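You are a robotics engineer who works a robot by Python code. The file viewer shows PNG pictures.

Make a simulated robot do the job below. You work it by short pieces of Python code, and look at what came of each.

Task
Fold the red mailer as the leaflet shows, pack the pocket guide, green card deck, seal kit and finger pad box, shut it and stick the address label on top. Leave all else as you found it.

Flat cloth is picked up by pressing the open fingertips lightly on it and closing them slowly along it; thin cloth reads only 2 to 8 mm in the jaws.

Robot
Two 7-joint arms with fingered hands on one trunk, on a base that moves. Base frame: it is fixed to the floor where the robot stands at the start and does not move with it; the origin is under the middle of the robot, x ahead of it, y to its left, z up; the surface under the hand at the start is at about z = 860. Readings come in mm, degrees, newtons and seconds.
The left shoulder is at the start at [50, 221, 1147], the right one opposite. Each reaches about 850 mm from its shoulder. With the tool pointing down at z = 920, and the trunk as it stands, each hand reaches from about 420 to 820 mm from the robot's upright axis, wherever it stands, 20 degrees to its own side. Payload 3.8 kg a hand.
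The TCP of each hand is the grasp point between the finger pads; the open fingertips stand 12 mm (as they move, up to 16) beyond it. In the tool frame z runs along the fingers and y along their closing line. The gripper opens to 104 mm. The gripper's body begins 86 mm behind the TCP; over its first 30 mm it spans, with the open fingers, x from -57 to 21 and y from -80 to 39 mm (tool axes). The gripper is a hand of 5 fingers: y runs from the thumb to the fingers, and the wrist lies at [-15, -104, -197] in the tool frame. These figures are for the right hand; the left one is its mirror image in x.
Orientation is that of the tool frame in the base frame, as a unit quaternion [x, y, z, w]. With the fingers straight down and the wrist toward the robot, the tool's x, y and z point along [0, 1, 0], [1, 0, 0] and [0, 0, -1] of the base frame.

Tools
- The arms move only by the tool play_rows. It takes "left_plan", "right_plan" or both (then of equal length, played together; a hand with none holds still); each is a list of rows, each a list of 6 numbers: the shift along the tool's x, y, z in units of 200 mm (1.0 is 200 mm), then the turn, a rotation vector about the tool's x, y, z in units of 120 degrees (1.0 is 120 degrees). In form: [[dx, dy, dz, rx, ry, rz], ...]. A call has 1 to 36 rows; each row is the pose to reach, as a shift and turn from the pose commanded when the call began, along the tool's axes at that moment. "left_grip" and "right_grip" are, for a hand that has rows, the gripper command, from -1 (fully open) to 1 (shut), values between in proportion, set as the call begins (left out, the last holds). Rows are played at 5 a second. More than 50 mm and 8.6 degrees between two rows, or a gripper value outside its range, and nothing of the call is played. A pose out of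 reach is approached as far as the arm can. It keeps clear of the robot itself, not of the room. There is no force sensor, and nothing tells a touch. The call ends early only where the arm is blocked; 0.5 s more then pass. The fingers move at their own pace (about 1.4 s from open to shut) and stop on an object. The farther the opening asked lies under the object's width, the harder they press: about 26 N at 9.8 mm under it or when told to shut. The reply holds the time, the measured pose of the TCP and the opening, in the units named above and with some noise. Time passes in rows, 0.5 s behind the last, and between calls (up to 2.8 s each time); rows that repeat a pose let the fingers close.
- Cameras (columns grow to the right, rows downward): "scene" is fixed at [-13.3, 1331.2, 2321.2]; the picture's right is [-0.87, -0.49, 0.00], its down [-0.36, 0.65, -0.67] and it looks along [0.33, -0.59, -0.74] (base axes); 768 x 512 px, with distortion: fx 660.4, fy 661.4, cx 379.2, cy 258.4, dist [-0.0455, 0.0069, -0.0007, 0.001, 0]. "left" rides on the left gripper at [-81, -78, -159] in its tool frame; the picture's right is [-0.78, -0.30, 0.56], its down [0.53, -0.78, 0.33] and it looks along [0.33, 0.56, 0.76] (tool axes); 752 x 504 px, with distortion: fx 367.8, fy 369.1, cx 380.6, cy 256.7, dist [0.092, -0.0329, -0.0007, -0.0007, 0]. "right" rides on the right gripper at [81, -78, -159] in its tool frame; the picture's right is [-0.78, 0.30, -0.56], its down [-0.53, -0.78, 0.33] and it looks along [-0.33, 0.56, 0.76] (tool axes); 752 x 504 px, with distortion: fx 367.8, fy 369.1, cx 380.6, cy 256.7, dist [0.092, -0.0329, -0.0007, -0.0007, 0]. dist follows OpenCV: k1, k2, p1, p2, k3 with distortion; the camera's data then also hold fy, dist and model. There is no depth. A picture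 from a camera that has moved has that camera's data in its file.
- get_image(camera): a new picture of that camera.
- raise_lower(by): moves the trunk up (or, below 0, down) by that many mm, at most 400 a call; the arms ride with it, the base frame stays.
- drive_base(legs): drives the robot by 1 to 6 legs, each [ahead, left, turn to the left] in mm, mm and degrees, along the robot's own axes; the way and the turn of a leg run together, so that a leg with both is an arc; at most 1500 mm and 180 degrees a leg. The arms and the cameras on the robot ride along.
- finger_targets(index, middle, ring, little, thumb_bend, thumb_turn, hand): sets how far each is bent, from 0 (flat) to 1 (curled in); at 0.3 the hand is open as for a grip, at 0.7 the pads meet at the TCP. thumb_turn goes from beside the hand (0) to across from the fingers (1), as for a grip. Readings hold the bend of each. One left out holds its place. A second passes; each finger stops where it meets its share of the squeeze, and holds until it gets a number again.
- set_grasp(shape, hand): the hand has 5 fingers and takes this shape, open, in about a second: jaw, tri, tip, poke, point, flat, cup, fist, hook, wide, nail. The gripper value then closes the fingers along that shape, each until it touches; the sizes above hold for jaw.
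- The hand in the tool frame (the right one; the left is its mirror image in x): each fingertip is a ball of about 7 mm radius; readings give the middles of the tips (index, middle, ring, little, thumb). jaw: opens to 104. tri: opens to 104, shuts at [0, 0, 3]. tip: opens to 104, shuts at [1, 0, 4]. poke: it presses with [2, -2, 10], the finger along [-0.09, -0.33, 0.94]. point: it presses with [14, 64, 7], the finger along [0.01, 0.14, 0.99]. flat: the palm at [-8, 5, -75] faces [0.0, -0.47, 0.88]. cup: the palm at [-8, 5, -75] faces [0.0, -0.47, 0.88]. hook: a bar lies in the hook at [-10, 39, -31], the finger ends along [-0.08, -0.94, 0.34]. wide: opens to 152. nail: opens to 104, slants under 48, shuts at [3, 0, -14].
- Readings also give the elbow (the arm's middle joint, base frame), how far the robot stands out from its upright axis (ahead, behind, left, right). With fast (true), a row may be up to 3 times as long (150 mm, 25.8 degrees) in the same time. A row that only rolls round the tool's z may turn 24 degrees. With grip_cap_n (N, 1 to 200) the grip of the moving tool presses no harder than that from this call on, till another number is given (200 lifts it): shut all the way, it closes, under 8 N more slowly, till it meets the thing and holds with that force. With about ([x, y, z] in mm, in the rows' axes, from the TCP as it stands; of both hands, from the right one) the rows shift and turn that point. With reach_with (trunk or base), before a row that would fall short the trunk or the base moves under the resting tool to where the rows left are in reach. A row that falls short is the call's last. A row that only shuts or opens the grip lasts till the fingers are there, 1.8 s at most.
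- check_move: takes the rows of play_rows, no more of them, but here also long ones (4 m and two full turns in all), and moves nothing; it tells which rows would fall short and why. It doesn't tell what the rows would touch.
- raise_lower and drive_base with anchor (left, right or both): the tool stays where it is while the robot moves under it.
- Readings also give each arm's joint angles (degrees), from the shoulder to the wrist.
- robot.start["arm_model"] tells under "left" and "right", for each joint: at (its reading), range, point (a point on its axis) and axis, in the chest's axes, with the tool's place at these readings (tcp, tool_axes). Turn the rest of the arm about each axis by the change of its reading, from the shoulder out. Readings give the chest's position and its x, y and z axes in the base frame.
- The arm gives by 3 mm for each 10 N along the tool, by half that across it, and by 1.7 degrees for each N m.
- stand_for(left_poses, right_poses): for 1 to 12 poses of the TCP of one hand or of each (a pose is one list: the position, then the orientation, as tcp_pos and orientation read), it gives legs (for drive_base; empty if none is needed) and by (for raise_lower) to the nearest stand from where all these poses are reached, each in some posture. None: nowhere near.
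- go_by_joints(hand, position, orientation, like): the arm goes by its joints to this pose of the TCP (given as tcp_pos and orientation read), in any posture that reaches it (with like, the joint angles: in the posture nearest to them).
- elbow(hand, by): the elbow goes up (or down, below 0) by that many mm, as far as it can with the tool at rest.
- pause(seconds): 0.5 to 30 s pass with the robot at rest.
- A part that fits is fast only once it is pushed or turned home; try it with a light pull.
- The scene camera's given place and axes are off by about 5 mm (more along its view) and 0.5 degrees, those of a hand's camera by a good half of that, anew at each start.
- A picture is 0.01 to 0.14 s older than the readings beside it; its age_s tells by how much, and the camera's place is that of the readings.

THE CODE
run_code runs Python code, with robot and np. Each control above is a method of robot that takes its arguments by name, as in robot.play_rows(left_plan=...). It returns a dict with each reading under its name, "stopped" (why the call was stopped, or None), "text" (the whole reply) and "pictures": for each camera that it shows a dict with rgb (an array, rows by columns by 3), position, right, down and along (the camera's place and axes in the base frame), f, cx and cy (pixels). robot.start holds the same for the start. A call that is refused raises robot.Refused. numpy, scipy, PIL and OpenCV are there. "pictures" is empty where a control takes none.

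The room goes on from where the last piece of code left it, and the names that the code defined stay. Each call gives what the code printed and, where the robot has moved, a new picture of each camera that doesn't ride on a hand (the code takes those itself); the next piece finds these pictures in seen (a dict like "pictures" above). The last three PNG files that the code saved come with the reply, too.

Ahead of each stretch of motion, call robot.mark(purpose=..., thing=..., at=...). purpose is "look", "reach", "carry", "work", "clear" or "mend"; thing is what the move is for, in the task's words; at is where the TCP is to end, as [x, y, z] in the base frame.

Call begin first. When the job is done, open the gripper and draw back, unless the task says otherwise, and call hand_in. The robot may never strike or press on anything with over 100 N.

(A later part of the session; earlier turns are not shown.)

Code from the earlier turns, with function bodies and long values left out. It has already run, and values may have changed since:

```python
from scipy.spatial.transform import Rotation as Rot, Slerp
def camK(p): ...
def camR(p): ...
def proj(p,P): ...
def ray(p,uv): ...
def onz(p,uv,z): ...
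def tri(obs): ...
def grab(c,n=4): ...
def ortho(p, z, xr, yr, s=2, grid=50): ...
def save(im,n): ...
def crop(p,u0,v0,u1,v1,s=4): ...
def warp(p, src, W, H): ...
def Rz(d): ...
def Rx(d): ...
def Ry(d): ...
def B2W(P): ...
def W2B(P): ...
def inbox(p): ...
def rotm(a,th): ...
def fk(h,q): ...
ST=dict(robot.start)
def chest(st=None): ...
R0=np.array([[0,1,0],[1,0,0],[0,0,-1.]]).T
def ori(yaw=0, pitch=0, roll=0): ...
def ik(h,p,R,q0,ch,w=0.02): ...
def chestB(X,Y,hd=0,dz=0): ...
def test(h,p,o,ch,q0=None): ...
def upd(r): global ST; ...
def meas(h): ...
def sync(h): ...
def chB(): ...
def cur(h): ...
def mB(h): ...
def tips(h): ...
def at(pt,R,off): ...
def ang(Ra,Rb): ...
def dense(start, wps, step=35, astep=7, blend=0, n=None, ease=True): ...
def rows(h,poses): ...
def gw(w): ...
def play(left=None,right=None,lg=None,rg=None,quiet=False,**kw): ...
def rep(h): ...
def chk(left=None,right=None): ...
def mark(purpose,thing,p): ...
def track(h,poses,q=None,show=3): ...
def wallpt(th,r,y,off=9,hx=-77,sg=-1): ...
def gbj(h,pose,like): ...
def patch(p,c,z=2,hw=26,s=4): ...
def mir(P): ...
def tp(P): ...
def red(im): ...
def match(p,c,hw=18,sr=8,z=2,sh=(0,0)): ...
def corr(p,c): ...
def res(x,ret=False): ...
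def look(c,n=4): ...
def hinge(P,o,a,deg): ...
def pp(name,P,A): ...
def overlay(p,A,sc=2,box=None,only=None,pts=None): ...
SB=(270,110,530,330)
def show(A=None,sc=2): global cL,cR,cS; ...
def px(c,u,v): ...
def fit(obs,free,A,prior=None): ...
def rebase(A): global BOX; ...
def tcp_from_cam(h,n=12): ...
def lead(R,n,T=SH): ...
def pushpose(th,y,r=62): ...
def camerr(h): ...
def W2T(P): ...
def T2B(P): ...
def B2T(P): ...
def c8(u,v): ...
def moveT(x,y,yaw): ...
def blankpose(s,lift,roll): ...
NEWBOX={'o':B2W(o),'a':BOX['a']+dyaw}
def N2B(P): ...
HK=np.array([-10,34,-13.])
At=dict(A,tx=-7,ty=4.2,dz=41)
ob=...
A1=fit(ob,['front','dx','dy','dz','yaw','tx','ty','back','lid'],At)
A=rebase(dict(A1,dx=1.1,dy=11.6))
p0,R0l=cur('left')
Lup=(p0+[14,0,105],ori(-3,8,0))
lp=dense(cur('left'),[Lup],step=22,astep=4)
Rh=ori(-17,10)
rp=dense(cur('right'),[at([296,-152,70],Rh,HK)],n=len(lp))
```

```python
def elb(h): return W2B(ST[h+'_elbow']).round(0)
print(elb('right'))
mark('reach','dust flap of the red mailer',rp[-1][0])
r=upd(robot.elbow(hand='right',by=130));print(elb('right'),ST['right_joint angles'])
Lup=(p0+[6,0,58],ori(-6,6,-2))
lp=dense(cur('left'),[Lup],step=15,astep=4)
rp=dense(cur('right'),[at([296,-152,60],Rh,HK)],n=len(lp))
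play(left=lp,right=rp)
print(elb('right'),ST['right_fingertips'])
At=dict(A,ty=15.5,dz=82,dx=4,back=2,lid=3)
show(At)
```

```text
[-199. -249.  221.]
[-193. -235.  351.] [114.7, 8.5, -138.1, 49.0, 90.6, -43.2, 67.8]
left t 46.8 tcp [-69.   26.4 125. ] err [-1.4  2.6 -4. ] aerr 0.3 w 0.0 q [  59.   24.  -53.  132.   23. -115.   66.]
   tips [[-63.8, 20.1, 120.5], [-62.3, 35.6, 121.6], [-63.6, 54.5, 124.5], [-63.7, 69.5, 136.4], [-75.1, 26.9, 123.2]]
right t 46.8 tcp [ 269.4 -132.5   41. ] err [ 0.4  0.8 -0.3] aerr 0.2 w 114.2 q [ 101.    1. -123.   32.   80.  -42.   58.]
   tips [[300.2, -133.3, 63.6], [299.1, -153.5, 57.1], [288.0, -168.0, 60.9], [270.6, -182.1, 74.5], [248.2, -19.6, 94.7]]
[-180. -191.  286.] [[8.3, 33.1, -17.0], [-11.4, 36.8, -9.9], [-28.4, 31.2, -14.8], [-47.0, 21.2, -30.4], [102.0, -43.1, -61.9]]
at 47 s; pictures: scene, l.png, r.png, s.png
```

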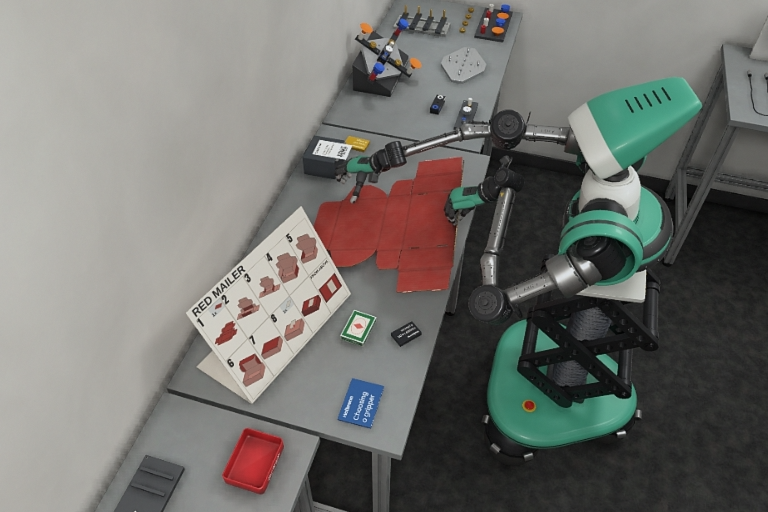

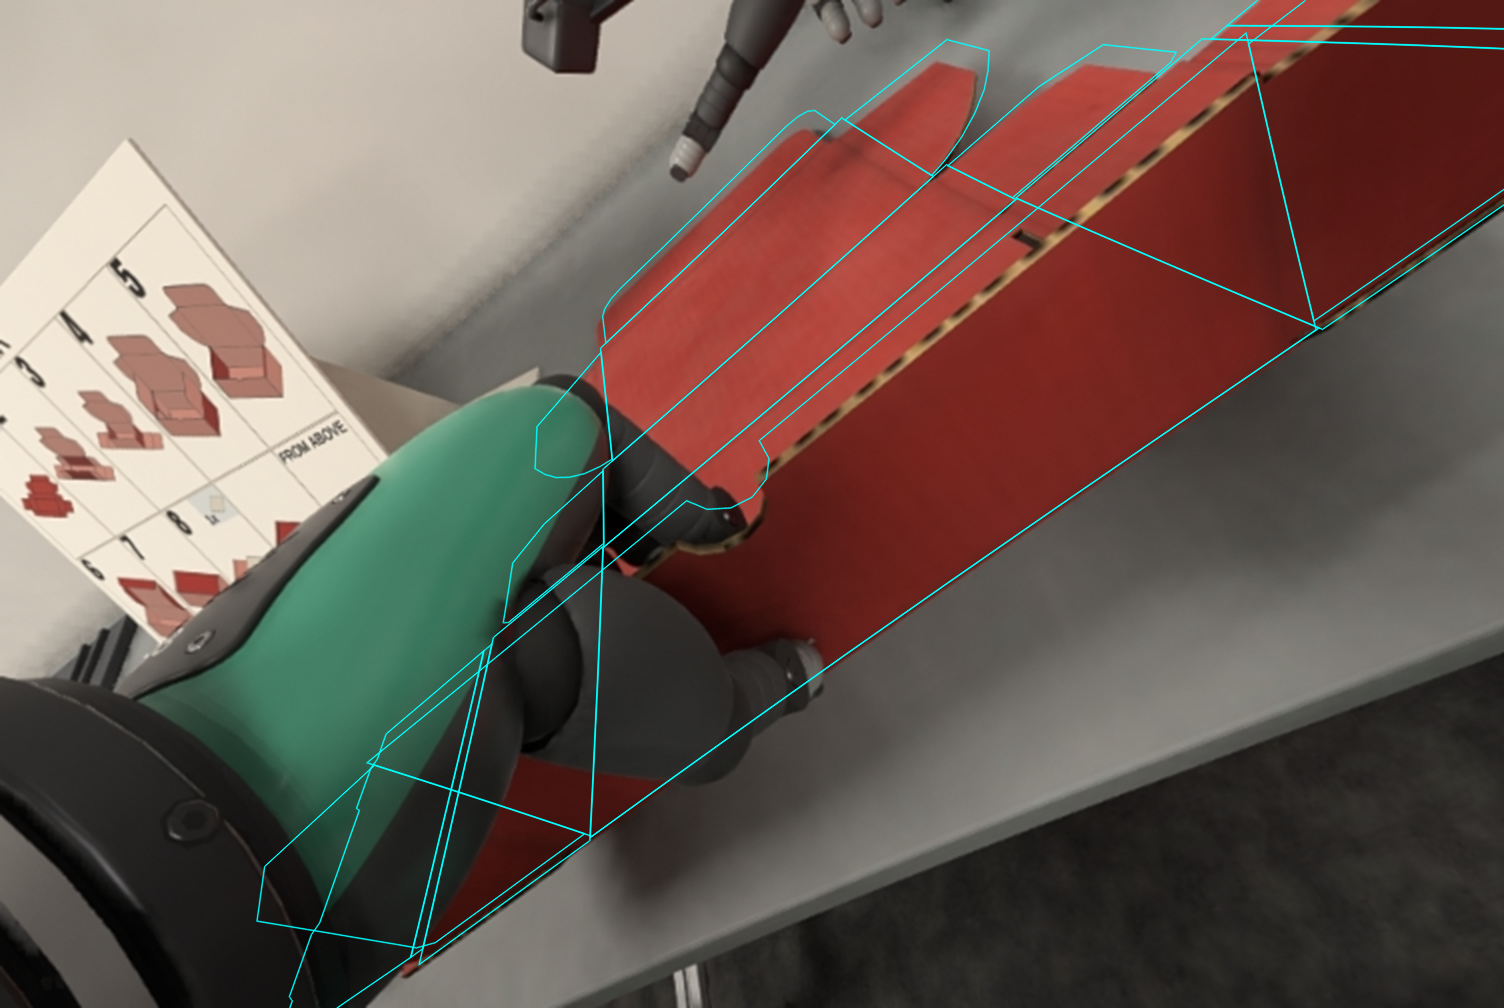

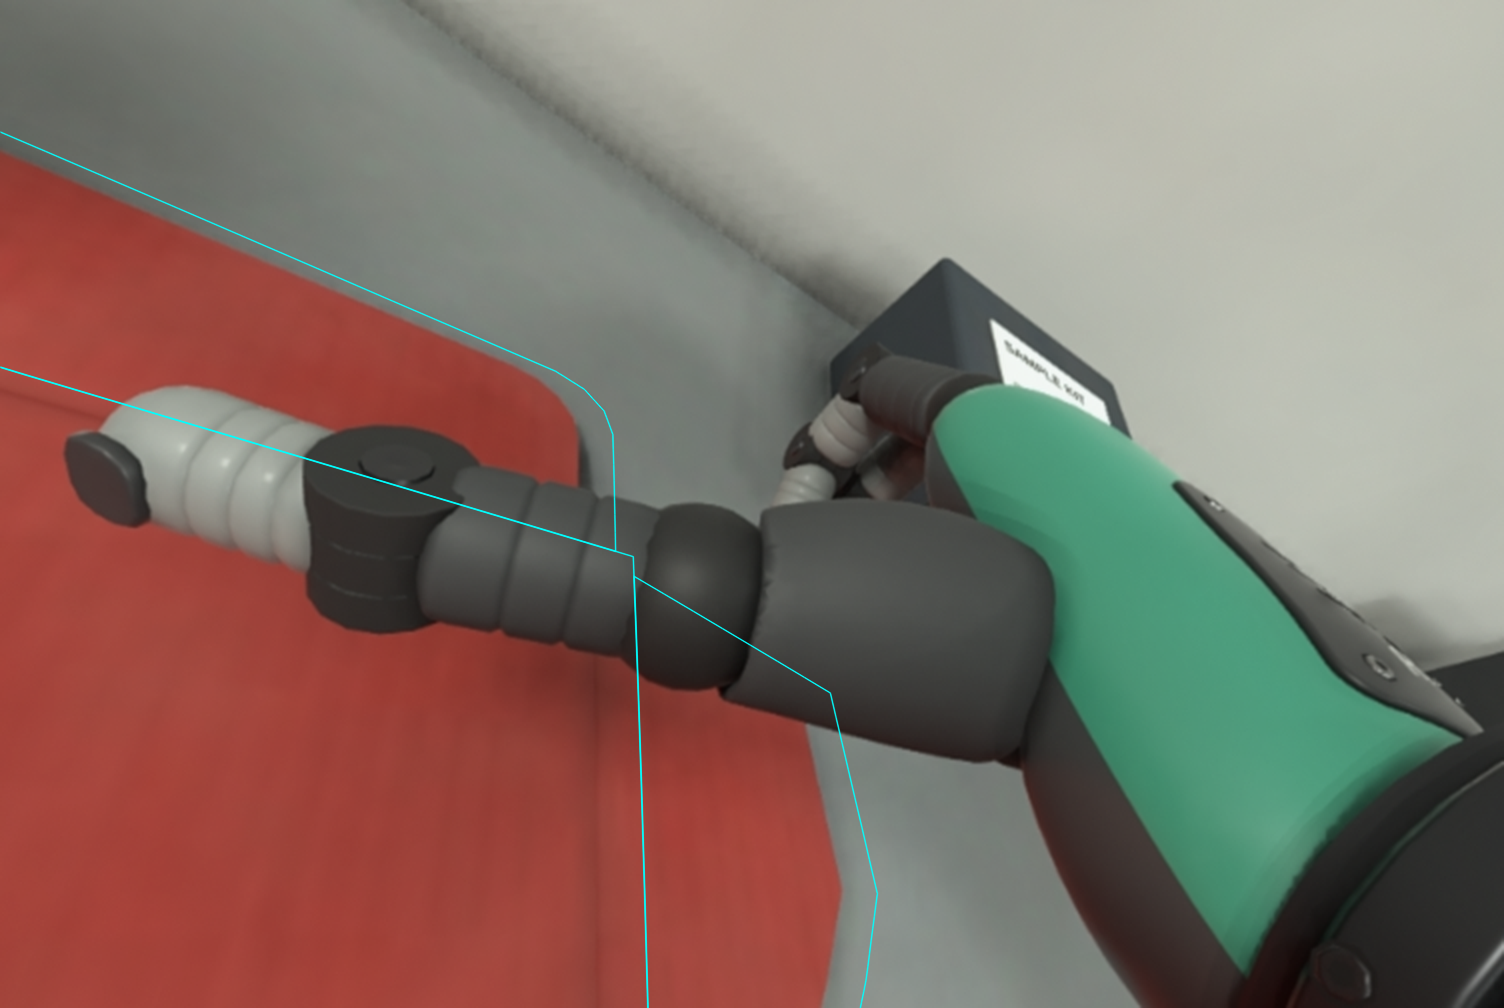

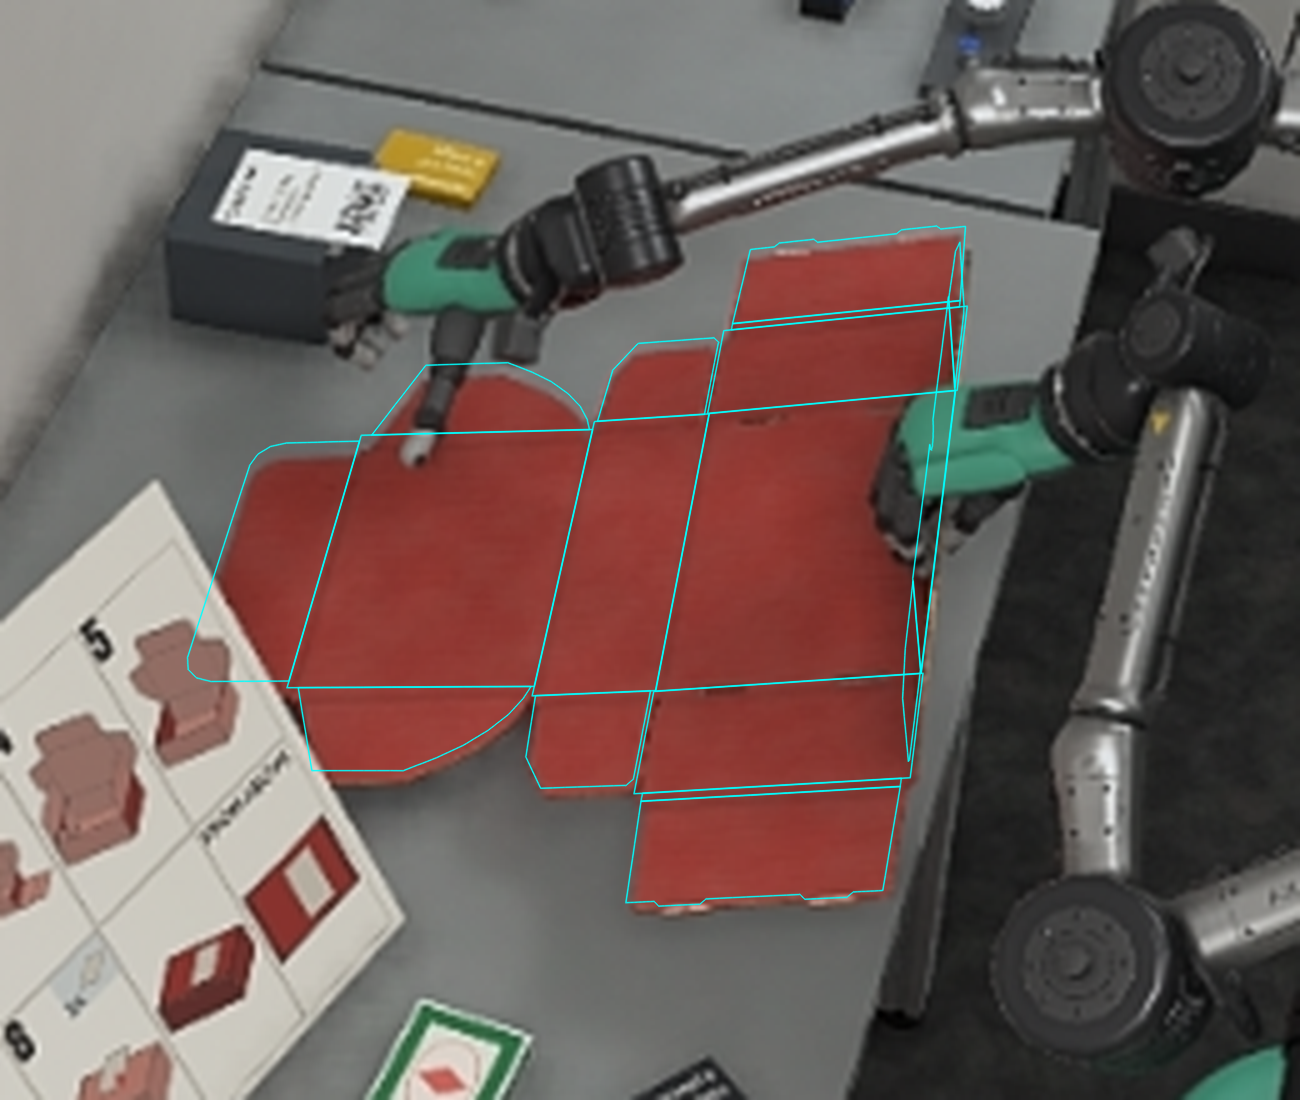

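```python
ob=[('l','base',(56.5,-115),(1018,234)),('l','front',(-152,-10.5),(760,472)),('l','front',(-152,-118),(1255,76)),('l','front',(-77.5,-118),(1305,335)),('l','front',(-77.5,118),(413,968)),('s','innerR',(71,-276.5),(751,254)),('s','innerR',(-71,-276.5),(965,234)),('s','innerL',(71,276.5),(628,911)),('s','innerL',(-71,276.5),(886,900)),
('r','dustR',(218,-176.5),(842,889)),('l','dustR',(273,-176.5),(938,62)),('l','dustR',(218,-176.5),(975,72)),('l','earBR',(134,-190.5),(1088,67)),('l','lid',(303,-110.5),(830,138)),('s','base',(40.5,115),(725,690)),('s','base',(40.5,-115),(760,420)),('r','tuck',[(372,-85),(372,85)],(200,235)),('r','tuck',[(303,-105),(352,-105)],(578,470))]
A1=fit(ob,['front','dx','dy','dz','yaw','tx','ty','back','lid'],At)
def rpt(A1,Ls):
    for k,P in Ls: print(k,P,pp(k,P,A1).round(1))
rpt(A1,[('dustR',(283,-148)),('dustR',(218,-176)),('back',(151,-118)),('tuck',(365,-98)),('tuck',(365,98)),('earFR',(-147,-166)),('base',(-77,0))])
q=np.array(ST['right_joint angles']);ch=chB()
q2,e=ik('right',*at([285,-150,11],Rh,HK),q,ch,w=.05);pts=fk('right',q2)[2]@ch[1].T+ch[0];print(q2.round(),e,pts[3].round(),pts[5].round())
```

```text
{'front': 79.9, 'dx': 1.2, 'dy': 6.1, 'dz': 82.2, 'yaw': 0.7, 'tx': 1.1, 'ty': 14.9, 'back': 1.7, 'lid': 1.7} res [  0.9  -0.3  -0.6   0.7   0.1  -1.9  -1.9  10.   82.8 -55.3  -0.8   1.5  -0.4   0.8   1.3  -0.9   1.6  -1.5  -1.    3.3  -1.6  -1.    0.4  -0.8  -0.4  -1.1
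   0.6  -1.3  -0.2  -0.4   1.3   0.2  -0.4   2.4]
dustR (283, -148) [ 279.  -137.4   17.4]
dustR (218, -176) [ 215.6 -166.4   29.7]
back (151, -118) [ 149.3 -109.4   44.2]
tuck (365, -98) [358.8 -86.1   2.2]
tuck (365, 98) [356.5 109.8   6.1]
earFR (-147, -166) [ -65.5 -162.5  168.6]
base (-77, 0) [-73.    4.8 102.9]
[  97.    1. -126.   33.   76.  -39.   64.] 0.02920997146583661 [-182. -189.  263.] [ 123. -106.  168.]
at 47 s; pictures: none, as the robot has not moved
```

```python
pL=cur('left')[0]
mark('work','red mailer',pL+[0,0,12])
play(left=dense(cur('left'),[(pL+[-3,0,12],ori(-6,16,-6))],step=6,astep=3))
At=dict(A1,dz=96,ty=12)
show(At)
```

```text
left t 48.1 tcp [-70.3  24.1 137.4] err [ 0.3  0.2 -3.6] aerr 0.3 w 0.0 q [  57.   27.  -56.  139.   14. -111.   70.]
   tips [[-64.4, 17.4, 134.4], [-63.2, 33.0, 134.3], [-65.1, 52.1, 135.3], [-67.6, 66.5, 145.1], [-76.1, 24.2, 134.6]]
at 48 s; pictures: scene, l.png, r.png, s.png
```

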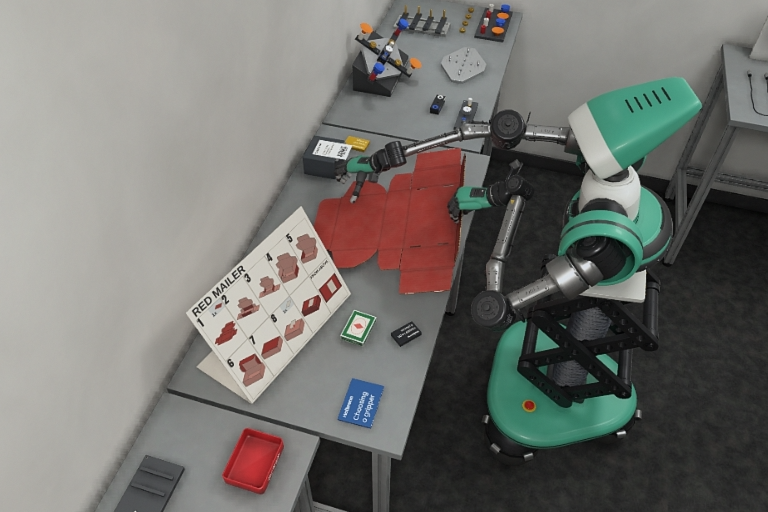

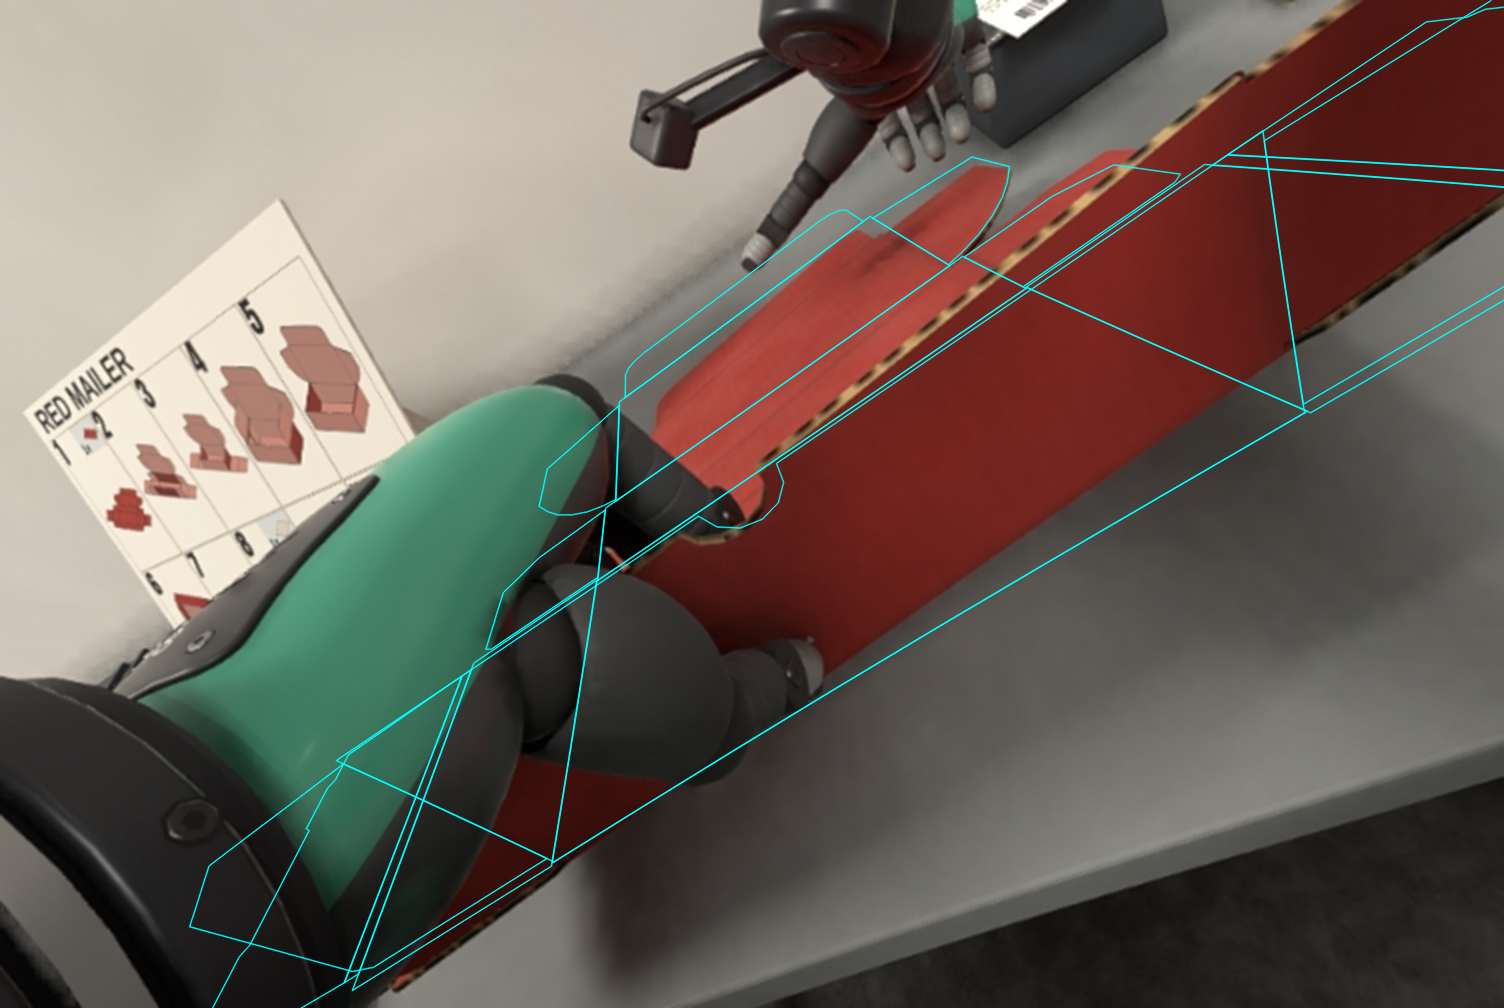

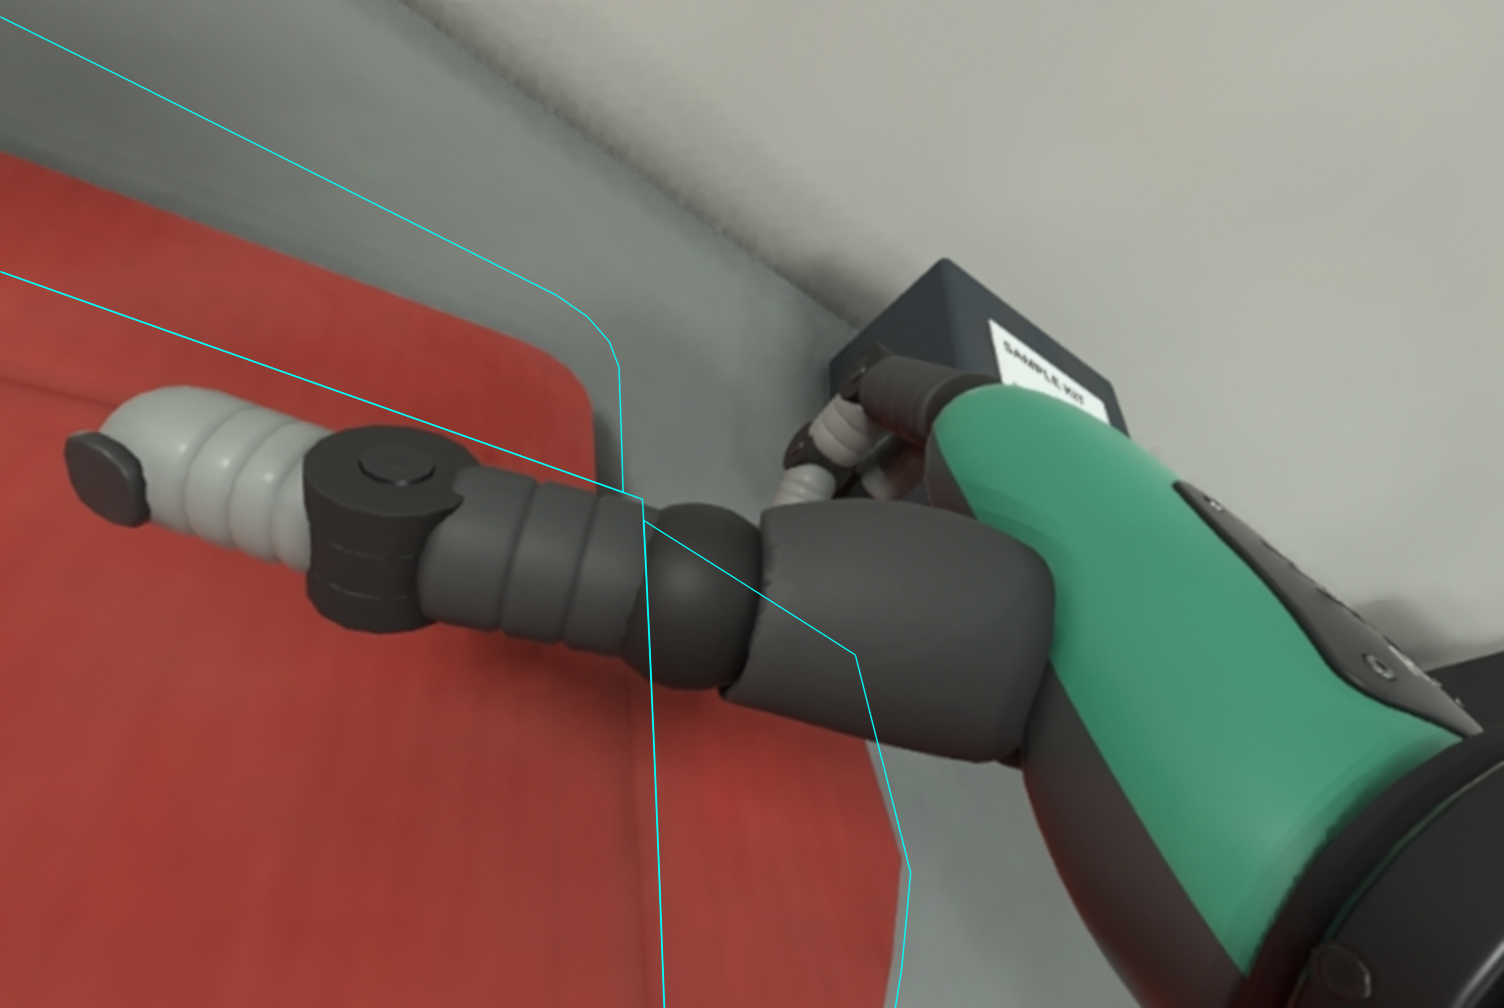

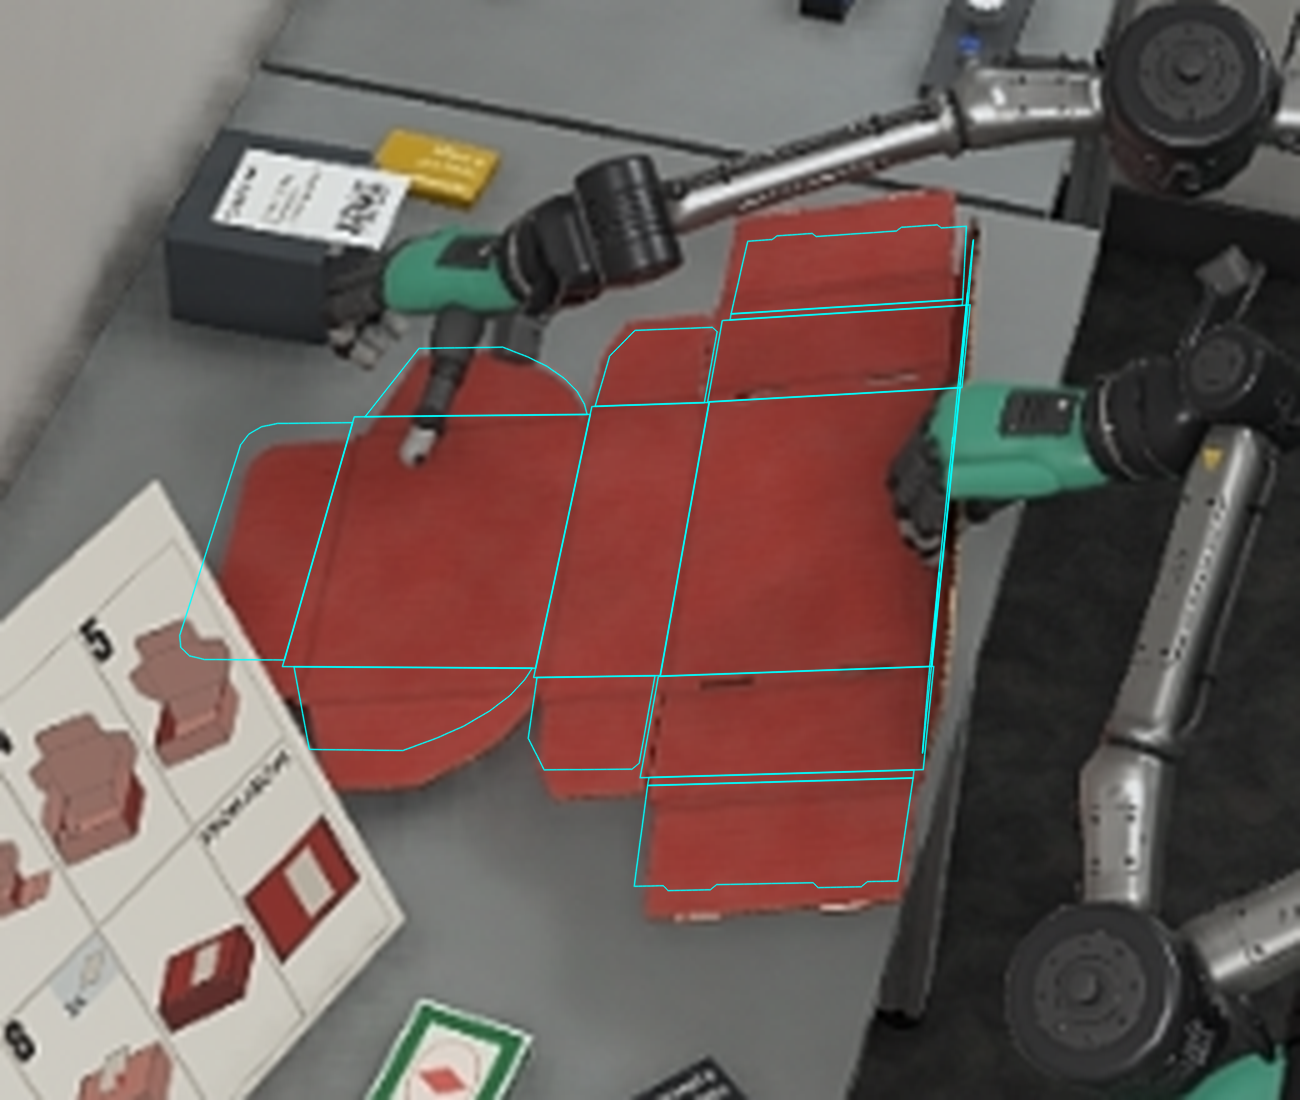

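```python
ob=[('l','front',(-152,-10.5),(760,462)),('l','front',(-152,-118),(1238,74)),('l','front',(-77.5,-118),(1287,348)),('s','innerR',(71,-276.5),(737,217)),('s','innerR',(-71,-276.5),(954,191)),('s','innerL',(71,276.5),(646,918)),('s','innerL',(-71,276.5),(901,902)),
('r','dustR',(218,-176.5),(902,858)),('l','dustR',(273,-176.5),(974,166)),('l','dustR',(218,-176.5),(1007,168)),('l','earBR',(134,-190.5),(1108,151)),('l','lid',(303,-110.5),(874,235)),('s','base',(40.5,115),(727,683)),('s','base',(-40.5,-115),(893,378)),('r','tuck',[(372,-85),(372,85)],(200,222)),('r','tuck',[(303,-105),(352,-105)],(595,460)),('r','lid',[(152,-110.5),(303,-110.5)],(640,850))]
A1=fit(ob,['front','dx','dy','dz','yaw','tx','ty','back','lid'],At)
rpt(A1,[('dustR',(283,-148)),('dustR',(296,-110)),('dustR',(273,-176)),('tuck',(365,-98)),('tuck',(365,98)),('earFR',(-147,-166)),('front',(-152,-118)),('base',(-77,0))])
save(overlay(cL,A1),'l');save(overlay(cR,A1),'r');save(overlay(cS,A1,5,SB),'s')
```

```text
{'front': 70.0, 'dx': 3.4, 'dy': 2.9, 'dz': 93.9, 'yaw': 2.3, 'tx': -3.5, 'ty': 16.6, 'back': 2.6, 'lid': 1.1} res [-0.7  1.  -0.1 -1.3  0.6  2.  -0.3  0.5 -0.4 -0.4  0.  -0.1  0.3 -0.7 -0.5 -1.1 -0.1 -0.7  1.  -0.   0.1  0.3  2.3 -1.2 -0.  -0.  -0.6 -0.2 -0.1  0.8 -0.3]
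dustR (283, -148) [ 283.8 -137.9   35.1]
dustR (296, -110) [295.  -99.7  30. ]
dustR (273, -176) [ 275.2 -166.1   39.1]
tuck (365, -98) [361.8 -86.   14. ]
tuck (365, 98) [354.  109.5   2. ]
earFR (-147, -166) [ -68.1 -160.1  196.1]
front (-152, -118) [ -70.4 -111.9  198.1]
base (-77, 0) [-70.1   1.4 116.8]
at 48 s; pictures: l.png, r.png, s.png
```

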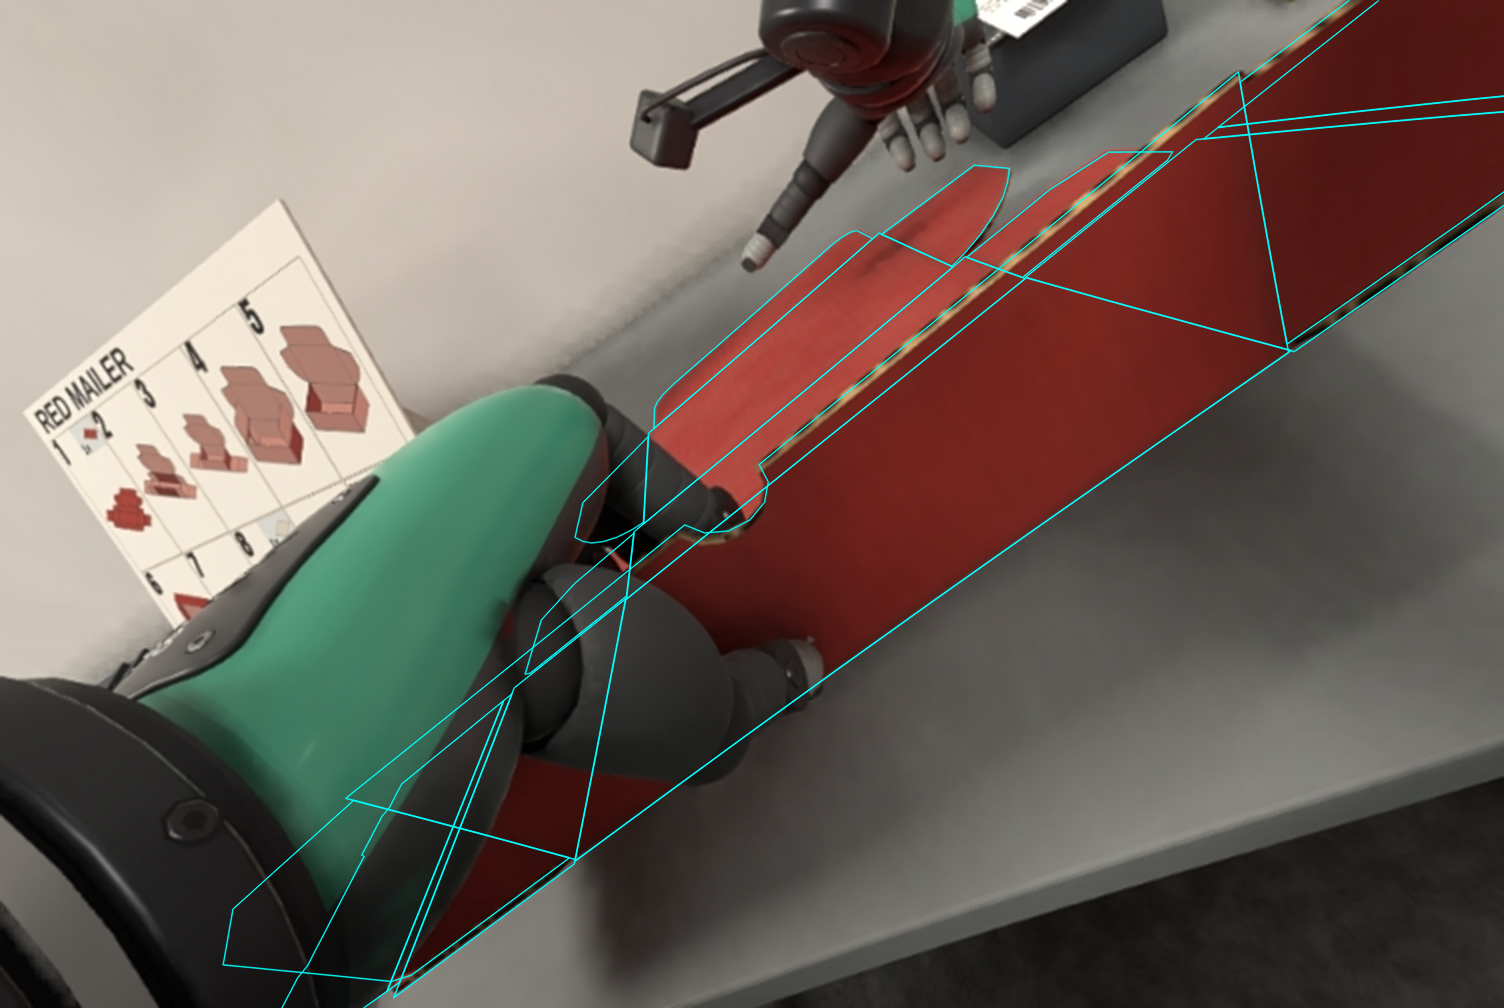

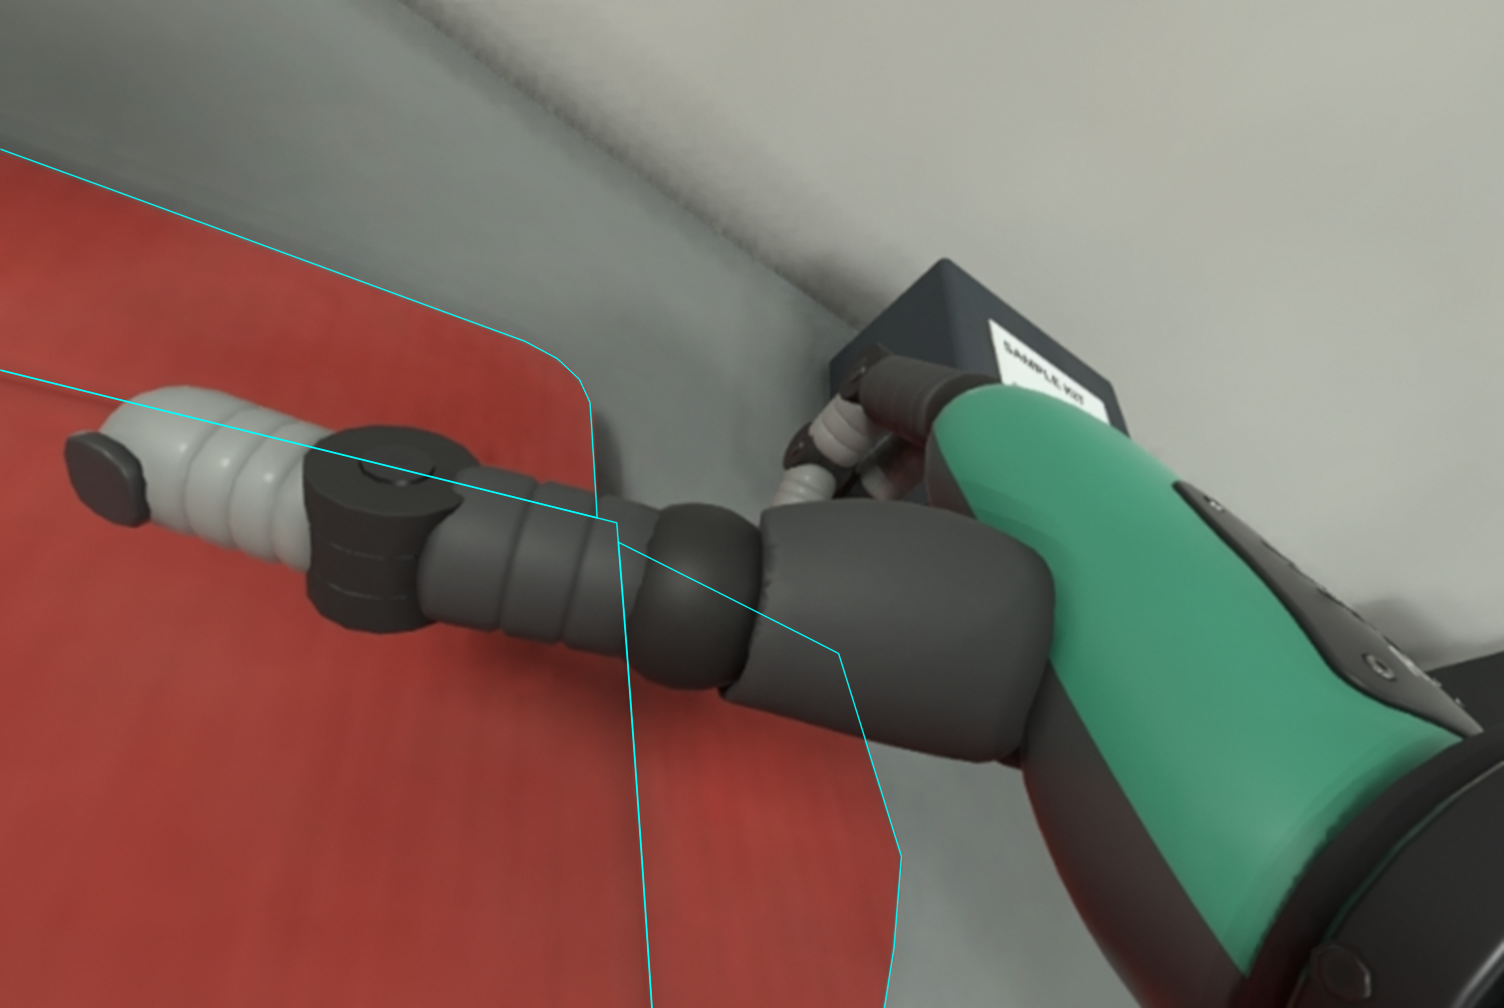

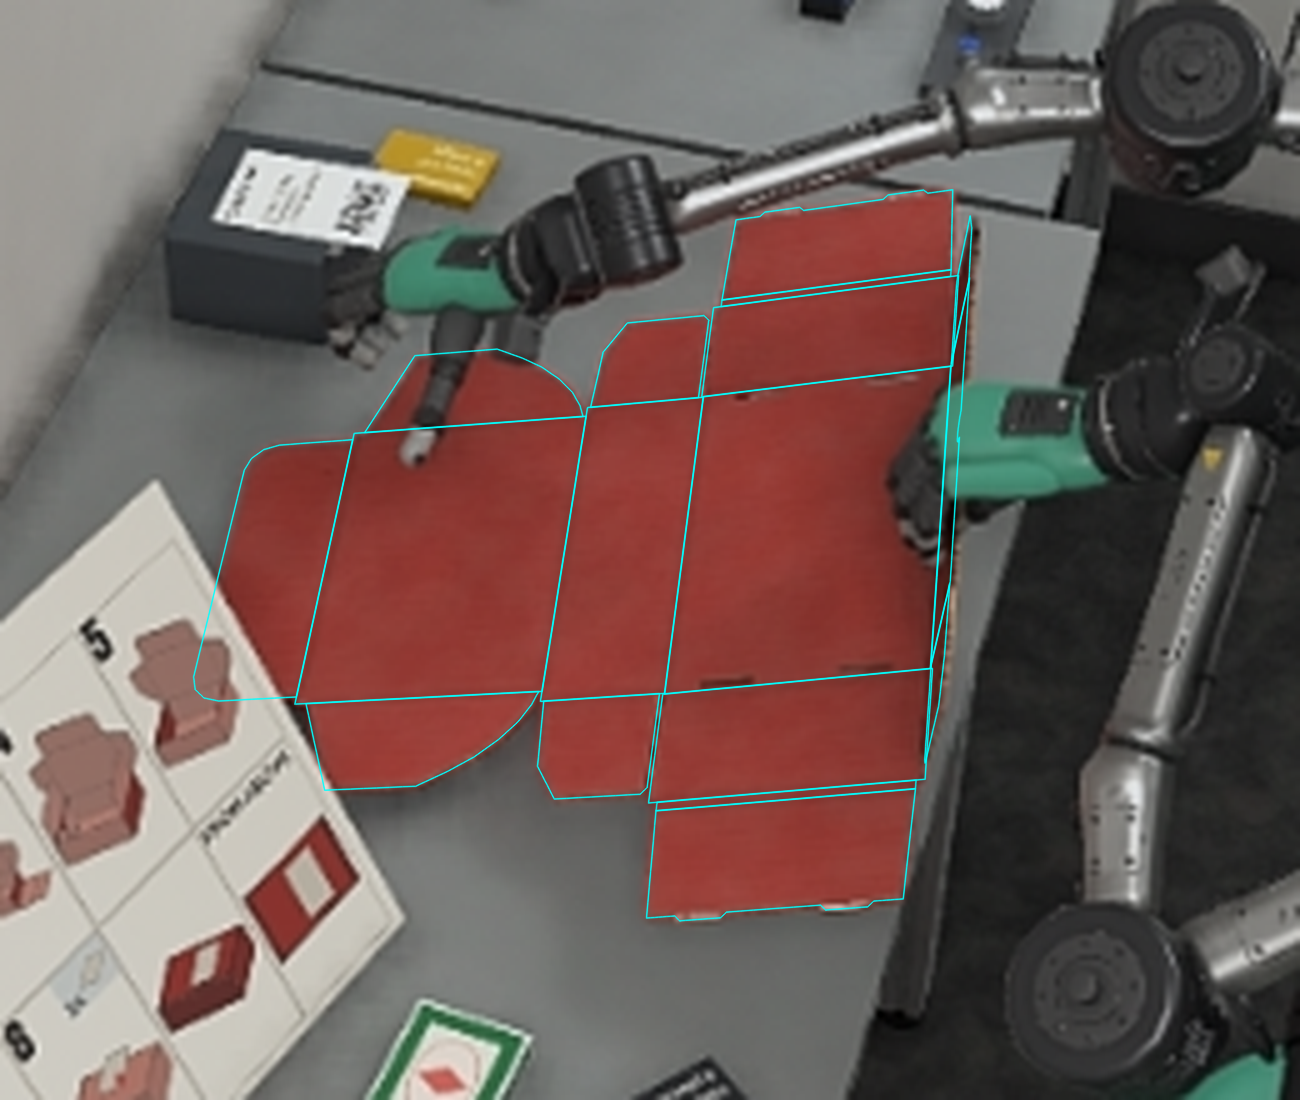

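```python
Rh=ori(-16,10,5)
w=[at([298,-143,42],Rh,HK),at([296,-142,17],Rh,HK),at([272,-136,16],Rh,HK),at([270,-136,32],Rh,HK)]
rp=dense(cur('right'),w,step=11,blend=.4)
mark('reach','dust flap of the red mailer',w[-1][0])
chk(right=rp)
play(right=rp);print(elb('right'))
show(dict(A1,ty=15.5,dz=95))
```

```text
every row is in reach
right fingertips at the last pose, as now bent (base frame): [[829.0, 33.0, 897.0], [835.0, 15.0, 889.0], [830.0, -2.0, 892.0], [819.0, -23.0, 903.0], [740.0, 118.0, 937.0]]
right t 50.1 tcp [ 244.2 -121.    14. ] err [ 1.1 -4.8 -0.2] aerr 0.3 w 116.0 q [ 101.   10. -118.   50.   66.  -41.   74.]
   tips [[276.6, -124.1, 36.5], [273.9, -142.9, 28.9], [263.1, -157.7, 31.3], [245.6, -173.3, 43.2], [221.4, -14.0, 76.9]]
[-187. -236.  286.]
at 50 s; pictures: scene, l.png, r.png, s.png
```

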